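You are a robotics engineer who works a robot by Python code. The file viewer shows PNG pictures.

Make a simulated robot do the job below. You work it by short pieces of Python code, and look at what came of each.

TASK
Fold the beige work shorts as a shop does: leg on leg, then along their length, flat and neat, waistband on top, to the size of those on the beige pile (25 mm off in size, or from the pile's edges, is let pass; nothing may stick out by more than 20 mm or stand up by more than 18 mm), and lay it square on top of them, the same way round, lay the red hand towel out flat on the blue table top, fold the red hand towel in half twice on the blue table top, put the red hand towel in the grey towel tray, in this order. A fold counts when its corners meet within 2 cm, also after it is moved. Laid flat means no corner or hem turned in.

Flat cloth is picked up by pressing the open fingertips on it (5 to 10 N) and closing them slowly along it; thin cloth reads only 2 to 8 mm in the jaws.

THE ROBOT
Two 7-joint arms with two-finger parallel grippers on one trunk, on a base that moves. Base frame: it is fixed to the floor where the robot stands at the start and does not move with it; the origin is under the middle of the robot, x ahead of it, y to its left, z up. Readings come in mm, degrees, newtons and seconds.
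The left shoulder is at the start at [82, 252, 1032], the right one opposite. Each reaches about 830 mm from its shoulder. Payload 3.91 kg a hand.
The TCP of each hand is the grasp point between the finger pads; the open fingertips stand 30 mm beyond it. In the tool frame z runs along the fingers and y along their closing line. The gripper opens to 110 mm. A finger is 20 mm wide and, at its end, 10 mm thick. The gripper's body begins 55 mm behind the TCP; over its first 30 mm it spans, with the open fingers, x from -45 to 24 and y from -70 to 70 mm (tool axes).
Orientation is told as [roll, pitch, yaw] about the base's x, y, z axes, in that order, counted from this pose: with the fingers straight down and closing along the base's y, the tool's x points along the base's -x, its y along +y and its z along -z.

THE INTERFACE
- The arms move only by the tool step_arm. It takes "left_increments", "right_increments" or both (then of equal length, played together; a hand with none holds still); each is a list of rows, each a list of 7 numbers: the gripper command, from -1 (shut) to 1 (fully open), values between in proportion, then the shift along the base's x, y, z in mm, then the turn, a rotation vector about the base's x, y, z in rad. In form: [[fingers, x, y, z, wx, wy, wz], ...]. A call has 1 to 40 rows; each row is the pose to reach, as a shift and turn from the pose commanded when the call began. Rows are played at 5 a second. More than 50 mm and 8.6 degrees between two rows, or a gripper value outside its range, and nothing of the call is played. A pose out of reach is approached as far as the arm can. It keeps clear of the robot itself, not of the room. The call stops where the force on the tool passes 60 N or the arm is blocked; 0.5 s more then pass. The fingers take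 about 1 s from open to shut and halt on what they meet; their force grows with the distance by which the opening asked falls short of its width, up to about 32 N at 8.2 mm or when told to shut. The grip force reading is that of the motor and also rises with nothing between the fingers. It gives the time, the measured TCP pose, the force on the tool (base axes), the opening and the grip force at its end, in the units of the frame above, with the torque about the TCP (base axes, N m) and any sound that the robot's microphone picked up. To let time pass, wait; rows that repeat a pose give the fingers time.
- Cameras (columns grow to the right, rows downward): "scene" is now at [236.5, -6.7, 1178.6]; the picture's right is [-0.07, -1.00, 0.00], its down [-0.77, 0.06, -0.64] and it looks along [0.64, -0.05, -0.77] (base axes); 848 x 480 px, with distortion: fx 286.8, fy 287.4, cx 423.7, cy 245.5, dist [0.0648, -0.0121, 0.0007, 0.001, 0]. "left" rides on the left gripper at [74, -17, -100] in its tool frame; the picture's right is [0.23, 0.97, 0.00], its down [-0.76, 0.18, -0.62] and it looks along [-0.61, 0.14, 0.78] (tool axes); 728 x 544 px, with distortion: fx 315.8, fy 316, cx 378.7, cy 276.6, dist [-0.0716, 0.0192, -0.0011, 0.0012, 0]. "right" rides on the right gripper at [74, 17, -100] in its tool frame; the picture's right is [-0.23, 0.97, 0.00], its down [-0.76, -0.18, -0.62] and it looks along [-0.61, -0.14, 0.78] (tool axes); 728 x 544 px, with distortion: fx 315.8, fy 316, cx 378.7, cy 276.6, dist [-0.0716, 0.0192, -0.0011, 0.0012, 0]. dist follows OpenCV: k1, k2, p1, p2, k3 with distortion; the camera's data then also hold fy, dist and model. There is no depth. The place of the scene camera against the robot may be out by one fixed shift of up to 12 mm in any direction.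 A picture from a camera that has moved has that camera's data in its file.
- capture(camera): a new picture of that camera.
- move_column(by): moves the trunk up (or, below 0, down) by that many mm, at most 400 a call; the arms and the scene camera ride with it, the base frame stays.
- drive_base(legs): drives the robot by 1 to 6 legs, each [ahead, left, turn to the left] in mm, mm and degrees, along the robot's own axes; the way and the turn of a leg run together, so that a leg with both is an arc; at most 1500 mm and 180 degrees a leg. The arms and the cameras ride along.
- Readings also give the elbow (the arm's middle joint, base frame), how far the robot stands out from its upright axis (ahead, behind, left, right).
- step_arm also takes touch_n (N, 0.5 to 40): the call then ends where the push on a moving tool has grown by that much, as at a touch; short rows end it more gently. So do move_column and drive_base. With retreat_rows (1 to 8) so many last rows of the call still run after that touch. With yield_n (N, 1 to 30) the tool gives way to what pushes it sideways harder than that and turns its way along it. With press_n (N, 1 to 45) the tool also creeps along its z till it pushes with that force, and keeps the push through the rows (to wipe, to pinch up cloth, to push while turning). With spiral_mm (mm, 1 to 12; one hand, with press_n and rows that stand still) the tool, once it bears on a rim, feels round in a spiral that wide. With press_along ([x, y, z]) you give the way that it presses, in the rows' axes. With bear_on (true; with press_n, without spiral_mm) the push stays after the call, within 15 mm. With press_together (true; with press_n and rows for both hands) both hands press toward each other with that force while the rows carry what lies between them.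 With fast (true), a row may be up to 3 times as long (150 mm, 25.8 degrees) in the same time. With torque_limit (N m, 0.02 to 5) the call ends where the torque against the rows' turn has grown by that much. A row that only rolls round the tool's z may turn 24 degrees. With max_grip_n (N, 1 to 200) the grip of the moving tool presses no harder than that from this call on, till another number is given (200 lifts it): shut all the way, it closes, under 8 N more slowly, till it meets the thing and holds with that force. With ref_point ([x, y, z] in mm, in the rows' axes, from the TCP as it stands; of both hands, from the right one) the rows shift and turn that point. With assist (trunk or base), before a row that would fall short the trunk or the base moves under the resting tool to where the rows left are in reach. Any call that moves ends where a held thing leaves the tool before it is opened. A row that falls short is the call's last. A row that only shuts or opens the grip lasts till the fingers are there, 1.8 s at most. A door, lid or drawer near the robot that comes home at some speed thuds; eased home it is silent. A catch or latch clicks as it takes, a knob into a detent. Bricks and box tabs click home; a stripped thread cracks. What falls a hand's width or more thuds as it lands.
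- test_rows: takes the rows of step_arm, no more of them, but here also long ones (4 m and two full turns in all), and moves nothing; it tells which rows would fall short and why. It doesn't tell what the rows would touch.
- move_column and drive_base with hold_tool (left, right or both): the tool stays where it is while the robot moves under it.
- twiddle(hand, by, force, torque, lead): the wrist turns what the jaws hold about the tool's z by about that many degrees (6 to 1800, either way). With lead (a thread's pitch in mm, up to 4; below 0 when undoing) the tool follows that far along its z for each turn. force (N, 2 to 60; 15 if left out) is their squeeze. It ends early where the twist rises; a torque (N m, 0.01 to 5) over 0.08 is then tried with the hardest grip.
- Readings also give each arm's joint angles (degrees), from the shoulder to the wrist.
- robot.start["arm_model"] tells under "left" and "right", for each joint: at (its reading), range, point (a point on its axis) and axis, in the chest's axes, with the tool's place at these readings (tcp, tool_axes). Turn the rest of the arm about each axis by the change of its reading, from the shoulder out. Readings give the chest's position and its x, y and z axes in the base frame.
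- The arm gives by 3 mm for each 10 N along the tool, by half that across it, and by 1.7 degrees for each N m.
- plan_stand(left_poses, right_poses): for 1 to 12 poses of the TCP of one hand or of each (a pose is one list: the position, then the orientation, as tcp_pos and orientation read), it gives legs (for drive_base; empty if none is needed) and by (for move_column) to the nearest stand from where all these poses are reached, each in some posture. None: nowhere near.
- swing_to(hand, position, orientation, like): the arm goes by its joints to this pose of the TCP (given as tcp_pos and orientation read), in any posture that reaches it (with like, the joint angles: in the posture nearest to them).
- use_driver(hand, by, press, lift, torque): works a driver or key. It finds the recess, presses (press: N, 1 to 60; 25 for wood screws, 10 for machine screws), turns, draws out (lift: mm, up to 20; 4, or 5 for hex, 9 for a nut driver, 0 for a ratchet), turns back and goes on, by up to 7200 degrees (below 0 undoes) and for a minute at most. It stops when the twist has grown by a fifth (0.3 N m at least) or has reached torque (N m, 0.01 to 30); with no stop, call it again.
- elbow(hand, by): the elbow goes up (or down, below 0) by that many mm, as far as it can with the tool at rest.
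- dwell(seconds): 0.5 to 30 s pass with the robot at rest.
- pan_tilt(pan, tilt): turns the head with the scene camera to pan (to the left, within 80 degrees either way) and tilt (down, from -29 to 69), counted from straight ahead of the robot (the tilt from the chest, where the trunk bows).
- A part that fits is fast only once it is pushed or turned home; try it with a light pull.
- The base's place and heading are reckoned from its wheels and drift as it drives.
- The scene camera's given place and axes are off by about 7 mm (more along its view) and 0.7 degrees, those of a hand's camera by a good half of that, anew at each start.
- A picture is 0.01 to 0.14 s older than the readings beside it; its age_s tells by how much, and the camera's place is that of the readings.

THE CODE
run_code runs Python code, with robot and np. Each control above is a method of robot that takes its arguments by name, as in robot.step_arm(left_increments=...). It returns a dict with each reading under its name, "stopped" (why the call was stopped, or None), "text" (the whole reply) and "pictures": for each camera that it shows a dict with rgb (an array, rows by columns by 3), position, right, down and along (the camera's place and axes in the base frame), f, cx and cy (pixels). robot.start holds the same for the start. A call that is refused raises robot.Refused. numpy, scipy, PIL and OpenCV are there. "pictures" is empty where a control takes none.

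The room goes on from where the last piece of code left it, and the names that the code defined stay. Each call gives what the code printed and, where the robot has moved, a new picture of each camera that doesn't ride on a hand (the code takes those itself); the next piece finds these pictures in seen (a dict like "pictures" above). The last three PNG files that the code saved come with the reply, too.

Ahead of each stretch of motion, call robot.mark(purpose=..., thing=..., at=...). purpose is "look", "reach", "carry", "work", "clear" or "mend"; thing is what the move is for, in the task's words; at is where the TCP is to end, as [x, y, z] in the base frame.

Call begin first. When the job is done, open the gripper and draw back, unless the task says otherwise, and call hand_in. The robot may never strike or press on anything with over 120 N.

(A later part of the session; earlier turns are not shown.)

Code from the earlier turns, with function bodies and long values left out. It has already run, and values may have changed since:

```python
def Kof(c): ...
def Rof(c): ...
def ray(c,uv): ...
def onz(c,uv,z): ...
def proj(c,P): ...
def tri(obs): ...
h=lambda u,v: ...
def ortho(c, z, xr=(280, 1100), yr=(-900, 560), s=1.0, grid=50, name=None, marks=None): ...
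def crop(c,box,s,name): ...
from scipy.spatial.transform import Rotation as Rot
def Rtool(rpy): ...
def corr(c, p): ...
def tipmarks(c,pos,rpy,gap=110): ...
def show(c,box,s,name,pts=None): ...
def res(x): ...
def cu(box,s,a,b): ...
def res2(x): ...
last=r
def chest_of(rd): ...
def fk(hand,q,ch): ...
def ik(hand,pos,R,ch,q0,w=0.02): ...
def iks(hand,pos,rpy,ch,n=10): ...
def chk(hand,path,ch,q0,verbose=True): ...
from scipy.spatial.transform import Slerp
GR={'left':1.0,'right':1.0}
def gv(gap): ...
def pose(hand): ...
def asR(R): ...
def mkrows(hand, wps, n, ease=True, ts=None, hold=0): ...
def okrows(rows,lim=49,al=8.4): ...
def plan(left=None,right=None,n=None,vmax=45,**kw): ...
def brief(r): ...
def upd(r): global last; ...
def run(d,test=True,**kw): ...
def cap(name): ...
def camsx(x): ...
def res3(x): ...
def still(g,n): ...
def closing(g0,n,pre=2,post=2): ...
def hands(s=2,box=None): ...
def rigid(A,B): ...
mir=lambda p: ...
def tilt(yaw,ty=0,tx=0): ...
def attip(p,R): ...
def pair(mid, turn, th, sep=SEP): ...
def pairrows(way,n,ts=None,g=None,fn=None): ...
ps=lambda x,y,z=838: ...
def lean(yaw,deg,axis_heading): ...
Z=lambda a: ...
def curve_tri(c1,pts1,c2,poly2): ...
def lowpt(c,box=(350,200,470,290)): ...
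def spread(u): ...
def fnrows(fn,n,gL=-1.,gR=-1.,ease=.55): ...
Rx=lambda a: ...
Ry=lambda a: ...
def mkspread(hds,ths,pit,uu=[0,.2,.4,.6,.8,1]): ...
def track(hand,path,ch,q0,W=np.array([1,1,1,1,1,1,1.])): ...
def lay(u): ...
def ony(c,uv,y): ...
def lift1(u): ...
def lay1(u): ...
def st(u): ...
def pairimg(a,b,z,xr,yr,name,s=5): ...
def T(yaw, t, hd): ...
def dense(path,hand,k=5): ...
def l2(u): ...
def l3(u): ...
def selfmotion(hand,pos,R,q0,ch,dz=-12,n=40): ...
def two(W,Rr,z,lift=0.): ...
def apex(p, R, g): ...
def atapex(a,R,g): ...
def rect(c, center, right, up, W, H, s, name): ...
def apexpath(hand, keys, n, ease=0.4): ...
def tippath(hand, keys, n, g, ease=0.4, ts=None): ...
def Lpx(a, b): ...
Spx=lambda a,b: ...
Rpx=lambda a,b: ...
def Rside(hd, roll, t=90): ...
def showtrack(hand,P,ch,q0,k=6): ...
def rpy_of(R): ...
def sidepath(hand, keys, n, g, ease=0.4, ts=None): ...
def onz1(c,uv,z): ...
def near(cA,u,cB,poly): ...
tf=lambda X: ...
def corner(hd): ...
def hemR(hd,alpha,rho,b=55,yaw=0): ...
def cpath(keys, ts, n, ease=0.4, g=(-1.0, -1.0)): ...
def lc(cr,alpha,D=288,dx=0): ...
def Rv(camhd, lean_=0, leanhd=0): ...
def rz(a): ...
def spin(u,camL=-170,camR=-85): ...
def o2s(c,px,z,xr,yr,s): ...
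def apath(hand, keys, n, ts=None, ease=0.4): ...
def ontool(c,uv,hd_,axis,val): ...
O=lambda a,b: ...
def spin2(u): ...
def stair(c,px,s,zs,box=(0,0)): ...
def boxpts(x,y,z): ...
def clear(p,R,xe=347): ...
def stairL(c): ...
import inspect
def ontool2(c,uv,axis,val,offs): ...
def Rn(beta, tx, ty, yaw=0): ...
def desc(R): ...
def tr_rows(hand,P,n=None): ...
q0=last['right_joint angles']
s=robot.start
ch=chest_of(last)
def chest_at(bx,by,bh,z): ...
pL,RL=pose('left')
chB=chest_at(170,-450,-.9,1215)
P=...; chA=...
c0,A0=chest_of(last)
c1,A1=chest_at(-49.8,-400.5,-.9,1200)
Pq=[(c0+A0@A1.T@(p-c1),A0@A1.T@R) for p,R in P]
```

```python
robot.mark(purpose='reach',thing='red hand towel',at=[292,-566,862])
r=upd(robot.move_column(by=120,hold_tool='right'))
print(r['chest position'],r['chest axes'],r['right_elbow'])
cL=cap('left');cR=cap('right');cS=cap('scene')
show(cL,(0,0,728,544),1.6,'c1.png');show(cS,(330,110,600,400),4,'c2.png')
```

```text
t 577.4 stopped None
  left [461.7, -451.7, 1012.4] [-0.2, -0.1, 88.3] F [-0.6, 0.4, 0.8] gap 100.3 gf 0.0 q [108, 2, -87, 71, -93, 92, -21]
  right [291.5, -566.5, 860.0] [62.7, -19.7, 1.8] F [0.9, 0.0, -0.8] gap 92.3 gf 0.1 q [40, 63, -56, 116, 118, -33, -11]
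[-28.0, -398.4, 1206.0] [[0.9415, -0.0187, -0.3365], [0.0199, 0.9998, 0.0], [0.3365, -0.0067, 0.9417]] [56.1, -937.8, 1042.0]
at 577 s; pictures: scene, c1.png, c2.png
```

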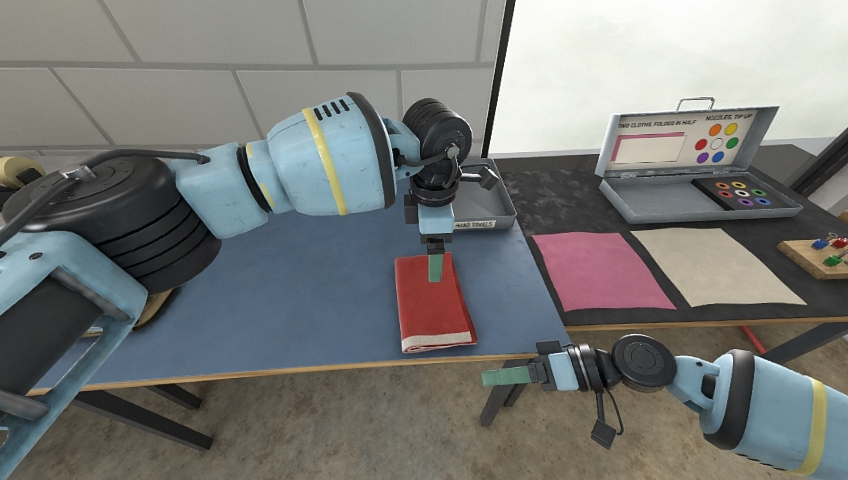

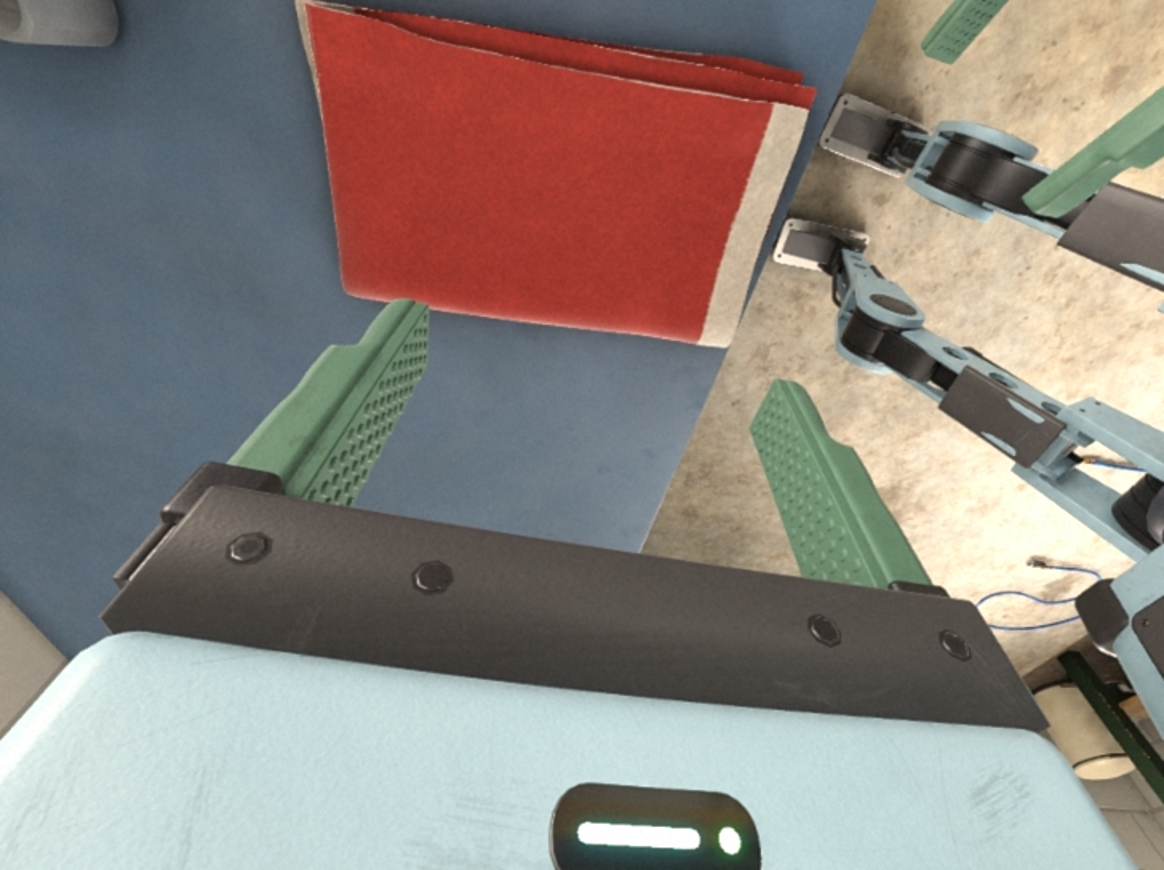

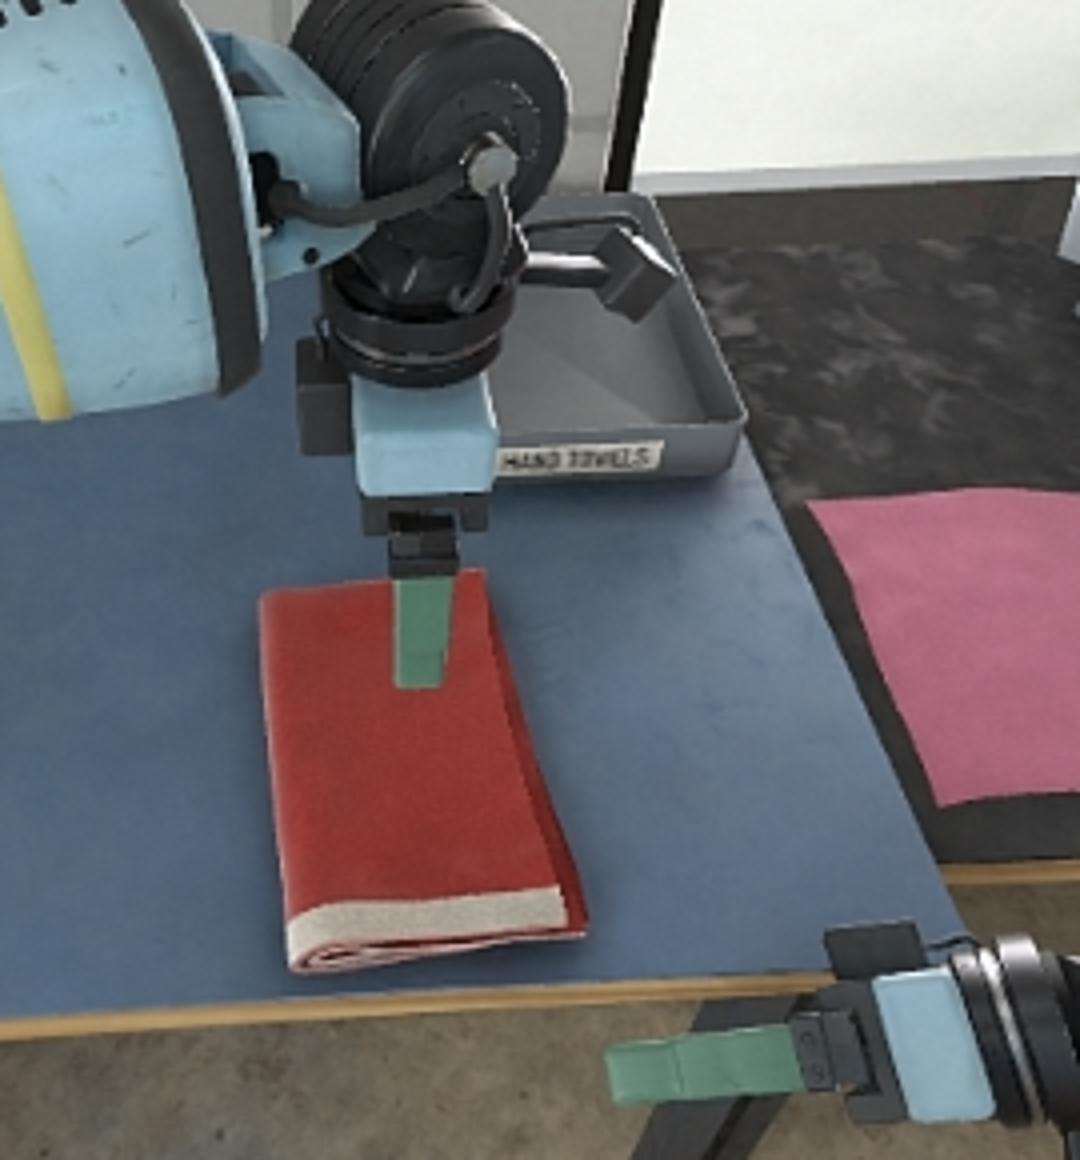

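```python
ortho(cL,818,(340,760),(-570,-340),2.6,20,'c3.png')
cSa=cS
beta=12
Ri=Rn(beta,27,12);Rg=Rn(beta,35,30)
pL,RL=pose('left');pR,RR=pose('right')
Rm=Slerp([0,1],Rot.from_matrix([RR,Ri]))(.5).as_matrix()
pI=atapex([290,-548,778],Ri,95)
d=plan(left=[(np.array([487,-455,900.]),RL,gv(100)),(np.array([490,-455,846.5]),RL,gv(100))],right=[(np.array([283,-560,850.]),Rm,gv(94)),(pI,Ri,gv(95))],n=14)
print([clear(pR+np.array(x[1:4]),Rot.from_rotvec(x[4:]).as_matrix()@RR) for x in d['right_increments']])
print(robot.test_rows(**d)['text'][:400])
showtrack('right',[(pR,RR),(np.array([283,-560,850.]),Rm),(pI,Ri)],chest_of(last),last['right_joint angles'])
showtrack('left',[(pL,RL),(np.array([490,-455,845.]),RL),(np.array([434,-526,845.]),RL)],chest_of(last),last['left_joint angles'])
```

```text
[np.float64(35.9), np.float64(40.4), np.float64(47.3), np.float64(56.3), np.float64(66.7), np.float64(77.7), np.float64(85.6), np.float64(91.1), np.float64(97.0), np.float64(102.5), np.float64(107.5), np.float64(111.3), np.float64(113.6), np.float64(115.1)]
every row is in reach
[ 291.5 -566.5  860. ] [-0.9 -0.  -0.3] [ 18.  48. -24. 116.  99. -53.  -1.] 0 [  -0. -888.  965.]
[ 283. -560.  850.] [-0.8  0.6 -0.2] [ -6.  30. -11. 130.  52. -37.  41.] 0 [-118. -810.  925.]
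[ 285.5 -543.2  833.8] [-0.2  1.  -0.1] [-19. -17.  -8. 132.   7. -37.  54.] 0 [-186. -547.  932.]
[ 461.7 -451.7 1012.4] [-0. -1. -0.] [116.   1. -99.  71. -82.  84. -22.] 0 [ 327. -175. 1230.]
[ 490. -455.  845.] [-0. -1. -0.] [  99.   -6. -106.   50.  -89.   72.  -32.] 0 [ 315. -219. 1130.]
[ 434. -526.  845.] [-0. -1. -0.] [  98.  -14. -107.   52.  -91.   72.  -23.] 0 [ 301. -264. 1128.]
at 577 s; pictures: scene, c3.png
```

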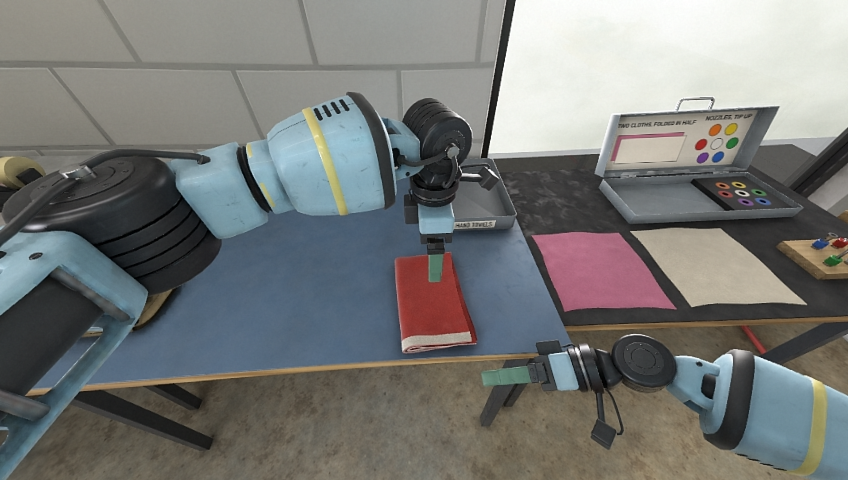

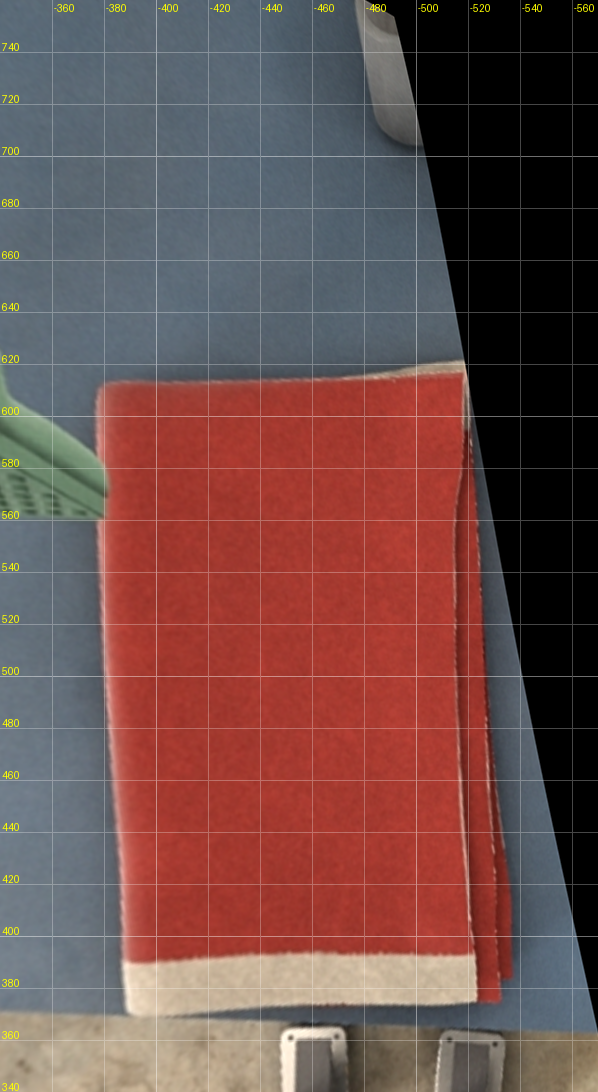

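```python
d=plan(left=[(np.array([502,-453,905.]),RL,gv(56)),(np.array([508,-453,847.]),RL,gv(54))],right=[(np.array([283,-560,850.]),Rm,gv(94)),(pI,Ri,gv(95))],n=14)
robot.mark(purpose='reach',thing='red hand towel',at=[508,-453,846])
r=run(d)
cL=cap('left');cR=cap('right')
show(cR,(0,0,728,544),1.6,'c2.png')
```

```text
t 581.6 stopped None
  left [508.1, -452.8, 848.0] [0.0, -0.2, 88.1] F [-0.8, 0.7, 1.3] gap 53.1 gf 0.0 q [94, -8, -94, 42, -99, 78, -38]
  right [285.7, -543.4, 834.8] [60.8, -5.8, -76.4] F [0.4, 0.2, 0.2] gap 95.4 gf 0.1 q [-11, 10, -23, 132, -20, -41, 103]
  > left joints allow a turn about the tool's z of: [130.0, -210.0]
  > right joints allow a turn about the tool's z of: [0.0, -360.0]
at 582 s; pictures: scene, c2.png
```

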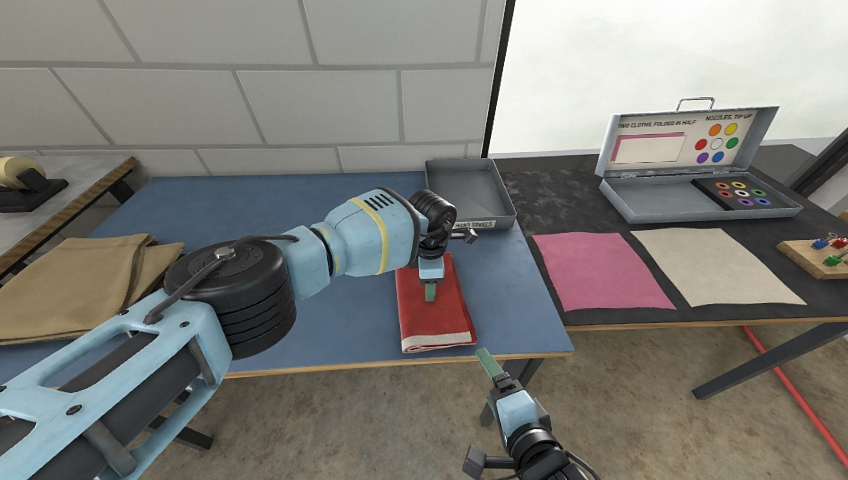

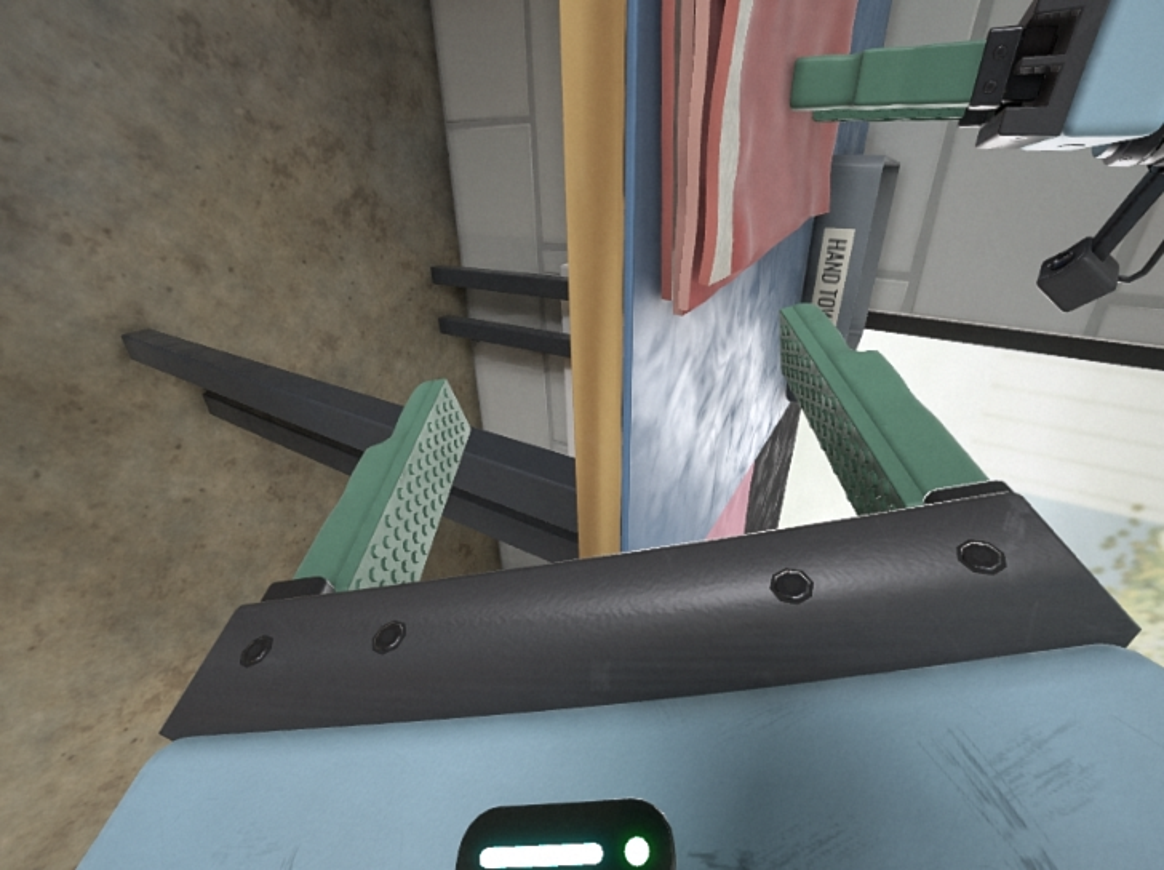

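```python
robot.mark(purpose='carry',thing='red hand towel',at=[452,-523,844])
g=GR['left']
rows=still(g,3)+[[g,-56*u,-70*u,0,0,0,float(np.radians(-3.5)*u)] for u in (.05,.15,.3,.45,.6,.75,.88,.96,1.)]
r=run({'left_increments':rows},press_n=4.5,bear_on=True)
cL=cap('left');cR=cap('right');cS=cap('scene')
show(cL,(0,0,728,544),1.6,'c1.png');show(cR,(0,0,728,544),1.6,'c2.png');show(cS,(380,230,560,420),5,'c3.png')
```

```text
t 584.4 stopped None
  left [451.9, -523.6, 844.0] [0.1, -0.2, 84.9] F [0.1, 2.1, 3.5] gap 53.1 gf 0.1 q [93, -16, -96, 45, -101, 78, -32]
  right [285.7, -543.3, 835.0] [60.8, -5.8, -76.3] F [0.4, 0.1, 0.2] gap 95.4 gf 0.0 q [-11, 10, -23, 132, -20, -41, 103]
  > left joints allow a turn about the tool's z of: [140.0, -210.0]
at 585 s; pictures: scene, c1.png, c2.png, c3.png
```

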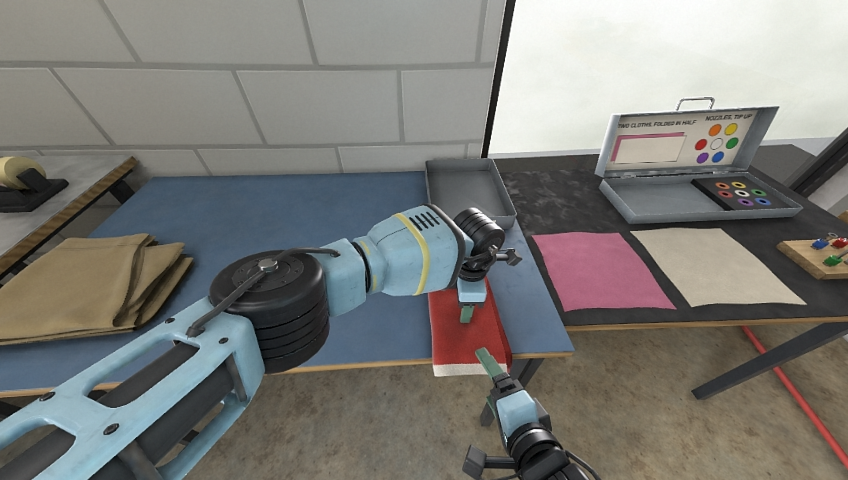

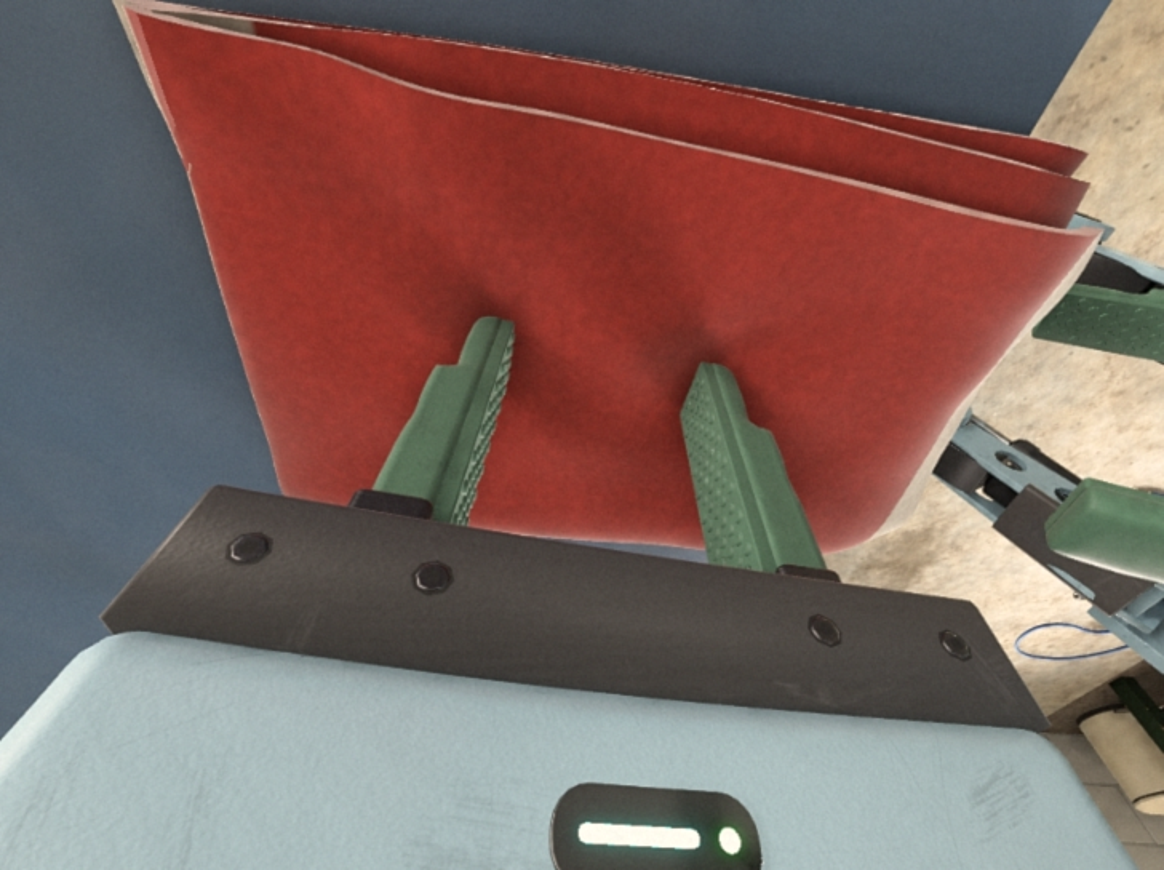

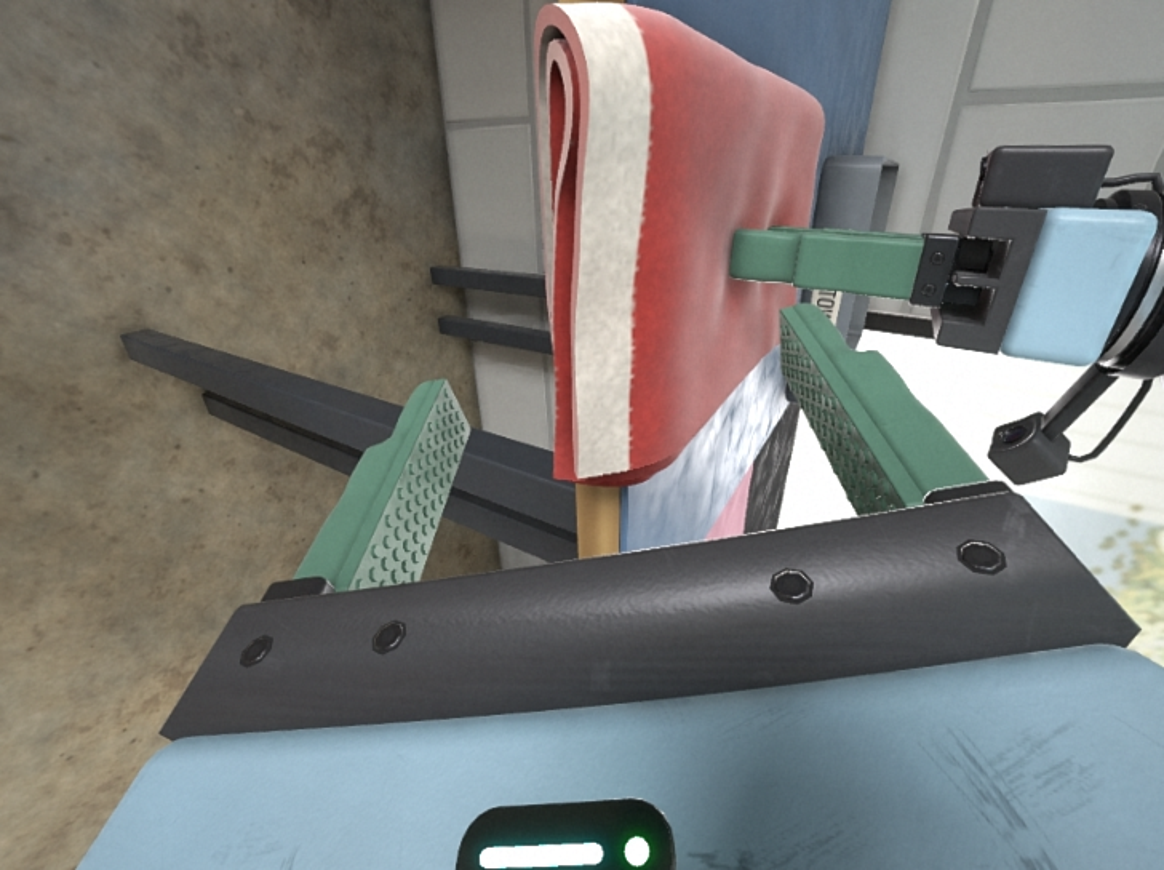

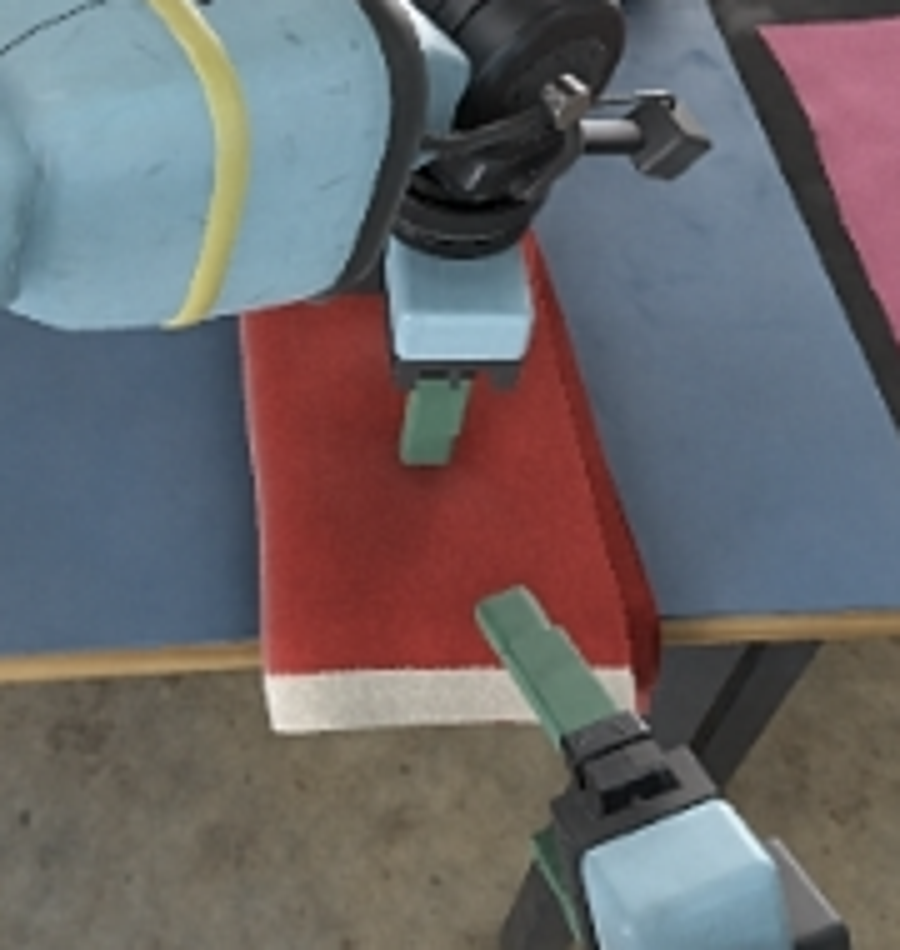

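```python
p,R=pose('right');g=last['right_finger_gap']
tips=[p+R@np.array([sx*8,sy*g/2,30]) for sy in(-1,1) for sx in(-1,1)]
print(np.round(tips,1).tolist())
show(cL,(560,40,728,380),3.4,'c1.png',pts=proj(cL,np.array(tips)))
show(cR,(230,0,530,360),3.2,'c2.png',pts=proj(cR,np.array(tips)))
f=lambda a,b:cu((0,0),1.6,a,b)
print('tw corner',tri([(cL,f(1103,234)),(cR,f(578,477))]))
print('tr corner',tri([(cL,f(1090,184)),(cR,f(555,479))]))
print('edge L',[onz1(cL,f(*q),801).round(1) for q in [(1033,130),(1105,5)]])
print('edge R',[onz1(cR,f(*q),801).round(1) for q in [(622,500),(621,545)]])
print(cR['position'],cL['position'])
for q in [(553,340),(550,300),(543,200),(537,60)]:
    o,d=ray(cR,f(*q)); print(q,[(o+d*(x-o[0])/d[0]).round(1).tolist() for x in (322,330,338)])
```

```text
[[291.8, -555.9, 779.8], [288.0, -540.4, 778.2], [335.0, -536.7, 862.7], [331.2, -521.2, 861.1]]
tw corner (array([ 318.8, -580.8,  801.9]), [1.8, 1.8])
tr corner (array([ 321.8, -589.5,  789.3]), [0.0, 0.0])
edge L [array([ 355.9, -598.8,  801. ]), array([ 355.9, -622.4,  801. ])]
edge R [array([ 353.7, -615.9,  801. ]), array([ 352.2, -640.9,  801. ])]
[ 193.3 -483.1  887.5] [ 462.7 -597.7  942.1]
(553, 340) [[322.0, -534.4, 793.3], [330.0, -537.6, 787.4], [338.0, -540.7, 781.6]]
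(550, 300) [[322.0, -521.4, 793.3], [330.0, -523.8, 787.4], [338.0, -526.2, 781.6]]
(543, 200) [[322.0, -492.6, 793.4], [330.0, -493.2, 787.5], [338.0, -493.8, 781.7]]
(537, 60) [[322.0, -459.0, 794.6], [330.0, -457.5, 788.8], [338.0, -456.0, 783.0]]
at 585 s; pictures: c1.png, c2.png
```

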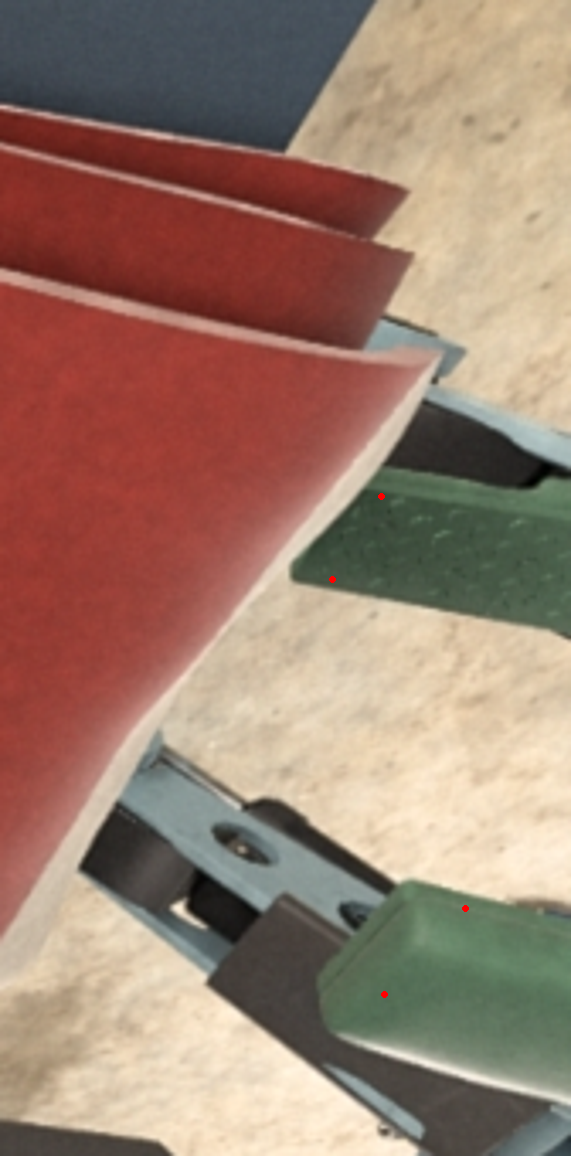

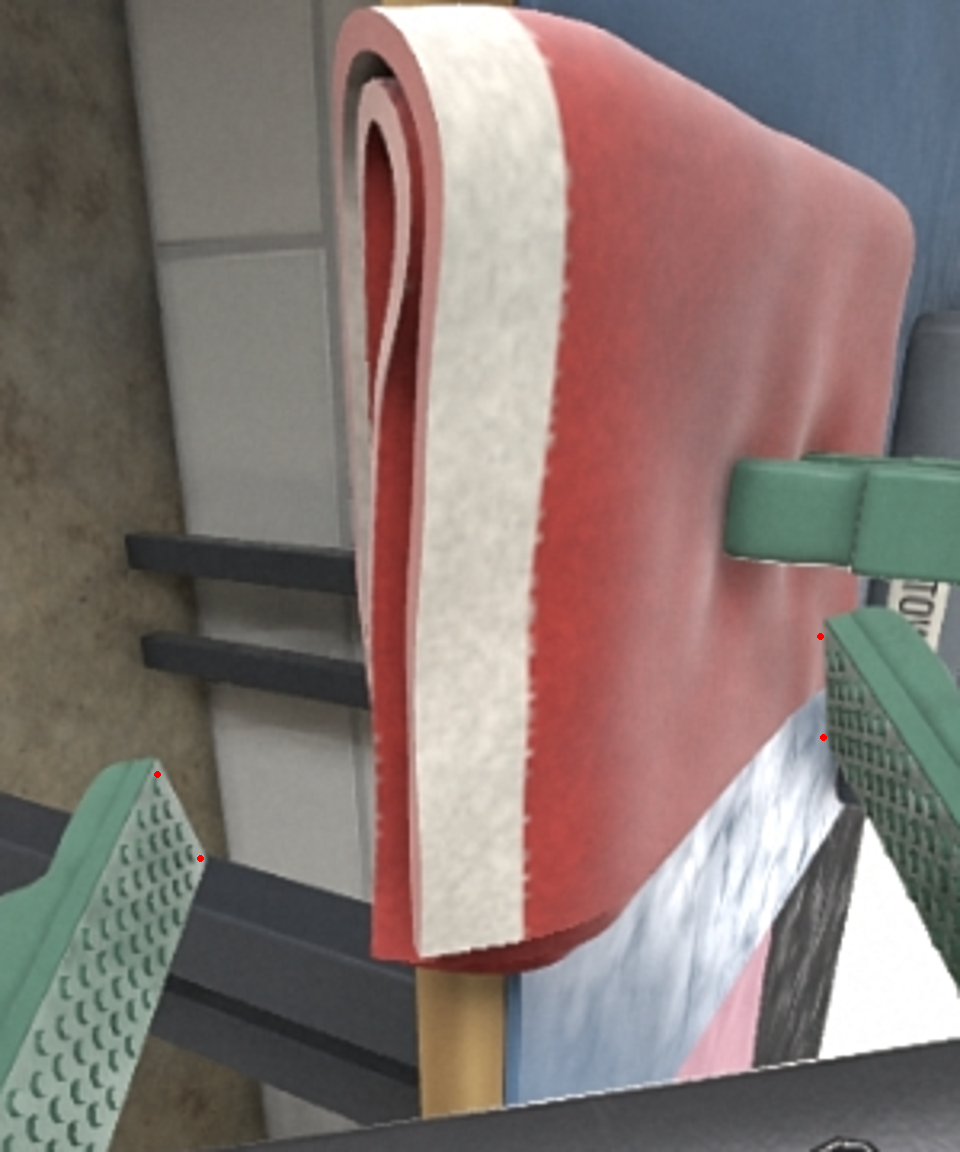

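```python
pR,RR=pose('right')
Rh=Slerp([0,1],Rot.from_matrix([Ri,Rg]))([.35,.85]).as_matrix()
keys=[(np.array([318,-540,772.]),Ri,95),(np.array([340,-534,773.]),Ri,95),(np.array([341,-533,792.]),Rh[0],80),(np.array([341,-532,808.]),Rh[1],56),(np.array([344,-532,819.]),Rg,28)]
rows=apath('right',keys,15,ts=[.2,.38,.58,.8,1],ease=.25)
print(okrows(rows),[clear(pR+np.array(x[1:4]),Rot.from_rotvec(x[4:]).as_matrix()@RR) for x in rows][::3])
for a,R_,g_ in keys: print((a+g_*R_[:,1]).round(),end=' ')
robot.mark(purpose='reach',thing='red hand towel',at=list(map(float,atapex(keys[-1][0],Rg,10))))
r=run({'right_increments':rows})
cL=cap('left');cR=cap('right')
show(cL,(450,0,728,380),3,'c1.png');show(cR,(180,0,580,400),2.8,'c2.png')
```

```text
True [np.float64(107.1), np.float64(81.7), np.float64(70.6), np.float64(84.6), np.float64(93.0)]
[ 361. -521.  855.] [ 383. -515.  856.] [ 380. -509.  858.] [ 371. -508.  849.] [ 359. -519.  838.] t 588.2 stopped None
  left [451.5, -523.8, 843.5] [0.1, -0.2, 84.9] F [0.7, 1.8, 4.0] gap 53.1 gf 0.1 q [93, -15, -96, 45, -101, 78, -32]
  right [328.4, -526.2, 848.1] [47.8, -20.2, -70.1] F [0.1, 0.2, 0.1] gap 28.4 gf 0.2 q [4, 6, -29, 130, -24, -67, 88]
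  > right joints allow a turn about the tool's z of: [10.0, -360.0]
at 589 s; pictures: scene, c1.png, c2.png
```

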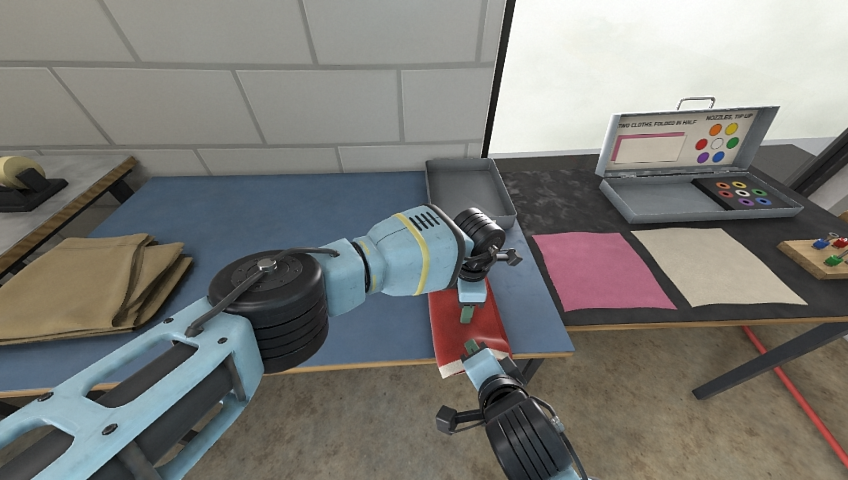

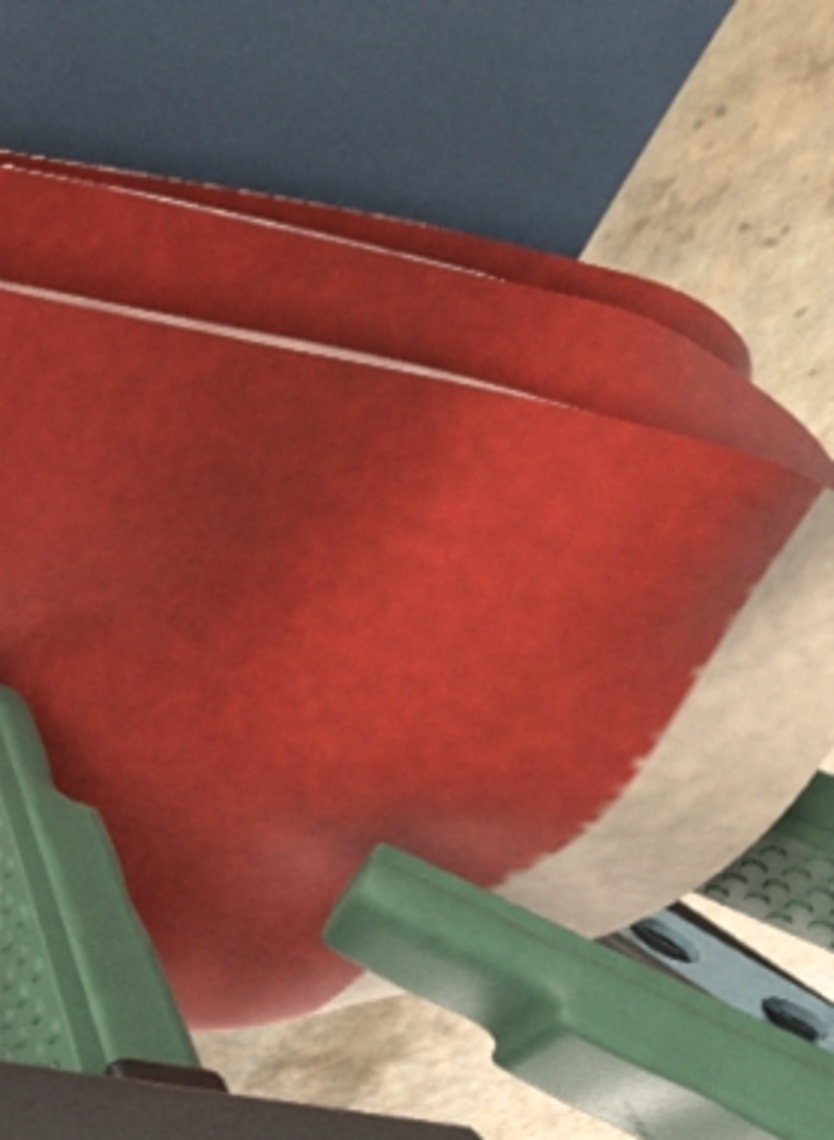

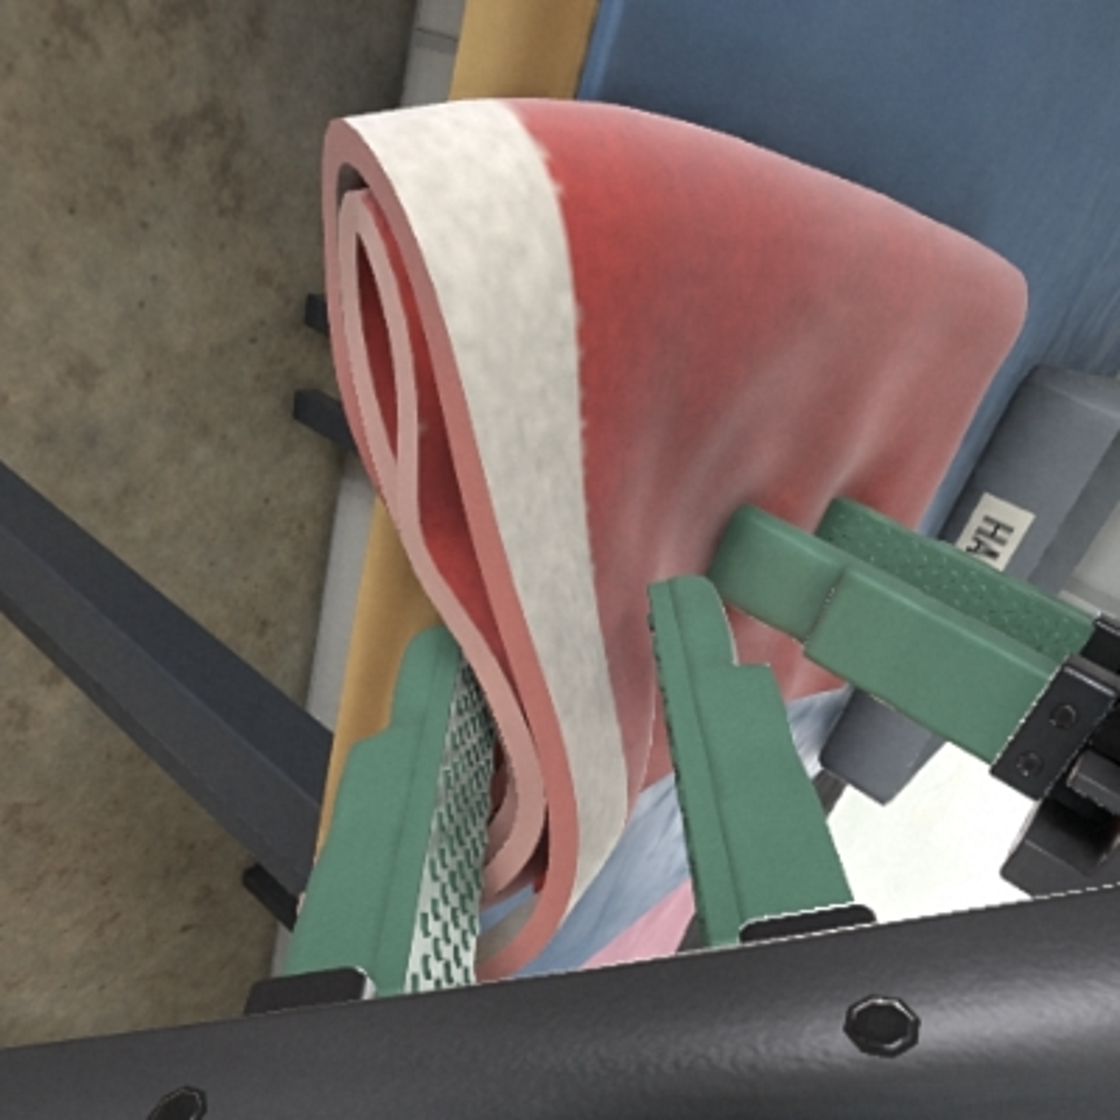

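```python
show(cR,(290,150,420,360),5.6,'c2.png')
p,R=pose('right');g=last['right_finger_gap']
f=lambda a,b:cu((180,0),2.8,a,b)
for q in [(440,630),(470,650),(500,700),(520,780),(492,800),(400,510),(570,800),(530,700)]:
    print(q,[ontool(cR,f(*q),'right',1,v).tolist() for v in (-14,-9,-4,2)])
cS=cap('scene');show(cS,(420,310,530,400),9,'c3.png')
```

```text
(440, 630) [[18.8, -14.0, 13.0], [28.2, -9.0, -5.2], [37.6, -4.0, -23.5], [49.0, 2.0, -45.4]]
(470, 650) [[7.6, -14.0, 25.9], [18.9, -9.0, 5.5], [30.2, -4.0, -15.0], [43.8, 2.0, -39.5]]
(500, 700) [[-8.5, -14.0, 35.2], [5.5, -9.0, 13.2], [19.5, -4.0, -8.8], [36.4, 2.0, -35.3]]
(520, 780) [[-23.2, -14.0, 30.3], [-6.7, -9.0, 9.1], [9.8, -4.0, -12.1], [29.6, 2.0, -37.5]]
(492, 800) [[-8.9, -14.0, 8.3], [5.2, -9.0, -9.2], [19.3, -4.0, -26.7], [36.2, 2.0, -47.6]]
(400, 510) [[36.2, -14.0, 14.2], [42.7, -9.0, -4.3], [49.2, -4.0, -22.8], [57.0, 2.0, -44.9]]
(570, 800) [[-67.8, -14.0, 75.7], [-43.8, -9.0, 46.8], [-19.7, -4.0, 18.0], [9.1, 2.0, -16.6]]
(530, 700) [[-27.6, -14.0, 62.8], [-10.4, -9.0, 36.1], [6.9, -4.0, 9.5], [27.6, 2.0, -22.5]]
at 589 s; pictures: c2.png, c3.png
```

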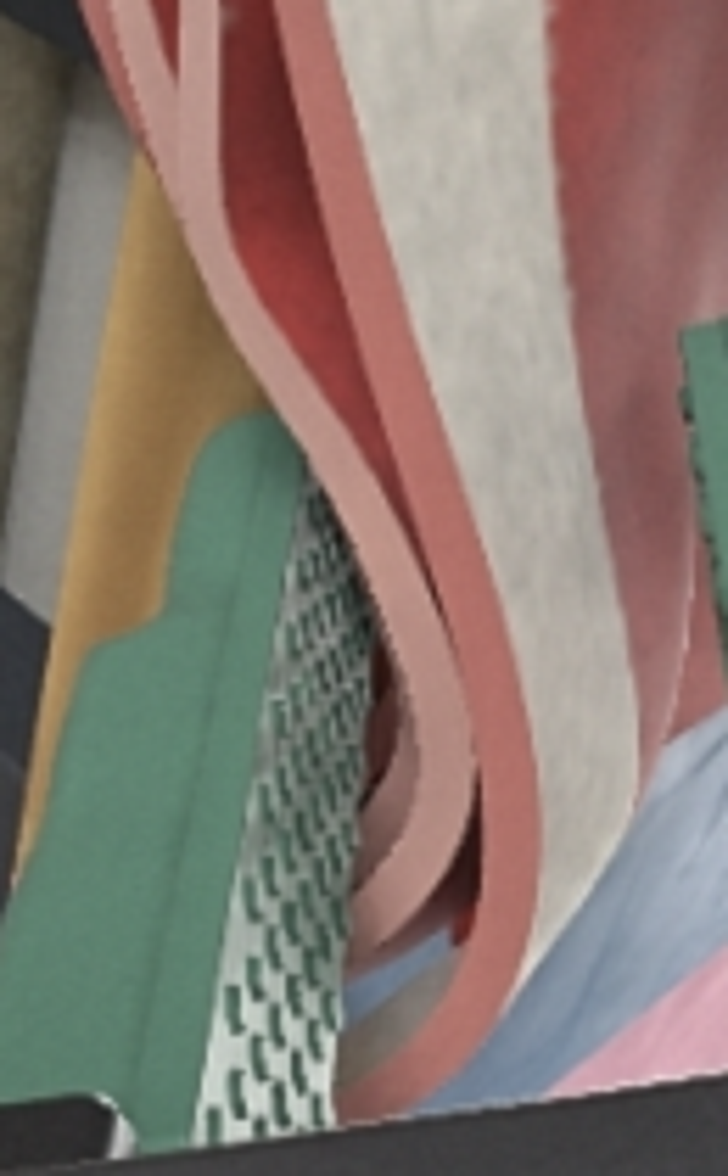

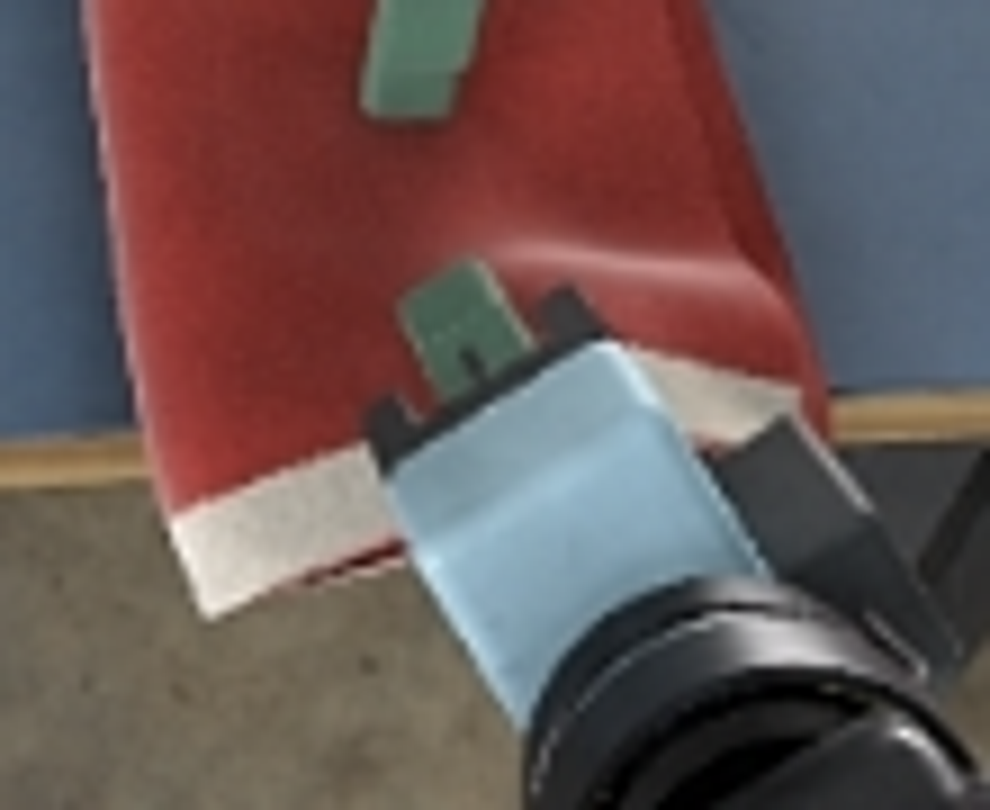

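```python
pR,RR=pose('right');print(apex(pR,RR,28.4))
for b,tx in [(12,8),(20,8),(30,8),(20,14)]:
    Rf=Rn(b,tx,0)
    P=[(atapex([331,-532,806],Rf,56),Rf),(atapex([345,-532,803],Rf,56),Rf)]
    print(b,tx,desc(Rf),[clear(*x) for x in P],robot.test_rows(right_increments=tr_rows('right',P))['text'][:300])
    showtrack('right',[(pR,RR)]+P,chest_of(last),last['right_joint angles'])
```

```text
[ 343.9 -531.8  819.3]
12 8 hd 12 tilt 82 n [0.1 0.  1. ] [np.float64(89.8), np.float64(75.5)] every row is in reach
[ 328.4 -526.2  848.1] [-0.3  0.9 -0.3] [  8.  12. -34. 130. -23. -71.  96.] 0 [ -56. -705.  871.]
[ 305.8 -538.2  837.8] [-0.2  1.   0. ] [-13.   4. -17. 121. -35.  -7. 121.] 0 [-172. -663.  904.]
[ 319.8 -538.2  834.8] [-0.2  1.   0. ] [-11.   4. -17. 119. -34.  -8. 122.] 0 [-158. -665.  897.]
20 8 hd 20 tilt 82 n [0.1 0.  1. ] [np.float64(80.5), np.float64(66.2)] every row is in reach
[ 328.4 -526.2  848.1] [-0.3  0.9 -0.3] [  8.  12. -34. 130. -23. -71.  96.] 0 [ -56. -705.  871.]
[ 307.  -542.3  837.7] [-0.3  0.9  0. ] [-10.  15. -19. 121. -22.  -6. 117.] 0 [-152. -724.  903.]
[ 321.  -542.3  834.7] [-0.3  0.9  0. ] [ -7.  15. -20. 119. -21.  -7. 118.] 0 [-138. -725.  897.]
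30 8 hd 30 tilt 83 n [0.1 0.  1. ] [np.float64(67.1), np.float64(52.9)] every row is in reach
[ 328.4 -526.2  848.1] [-0.3  0.9 -0.3] [  8.  12. -34. 130. -23. -71.  96.] 0 [ -56. -705.  871.]
[ 309.2 -547.   837.3] [-0.5  0.9  0.1] [ -5.  28. -23. 120.  -7.  -3. 114.] 0 [-117. -793.  914.]
[ 323.2 -547.   834.3] [-0.5  0.9  0.1] [ -2.  28. -24. 118.  -6.  -3. 114.] 0 [-104. -793.  909.]
20 14 hd 21 tilt 77 n [0.2 0.  1. ] [np.float64(80.3), np.float64(66.0)] every row is in reach
[ 328.4 -526.2  848.1] [-0.3  0.9 -0.3] [  8.  12. -34. 130. -23. -71.  96.] 0 [ -56. -705.  871.]
[ 310.4 -542.3  840. ] [-0.3  0.9  0.1] [ -8.  18. -21. 125. -16. -16. 117.] 0 [-139. -743.  902.]
[ 324.4 -542.3  837. ] [-0.3  0.9  0.1] [ -5.  18. -22. 123. -15. -17. 117.] 0 [-125. -743.  897.]
at 589 s; pictures: scene
```

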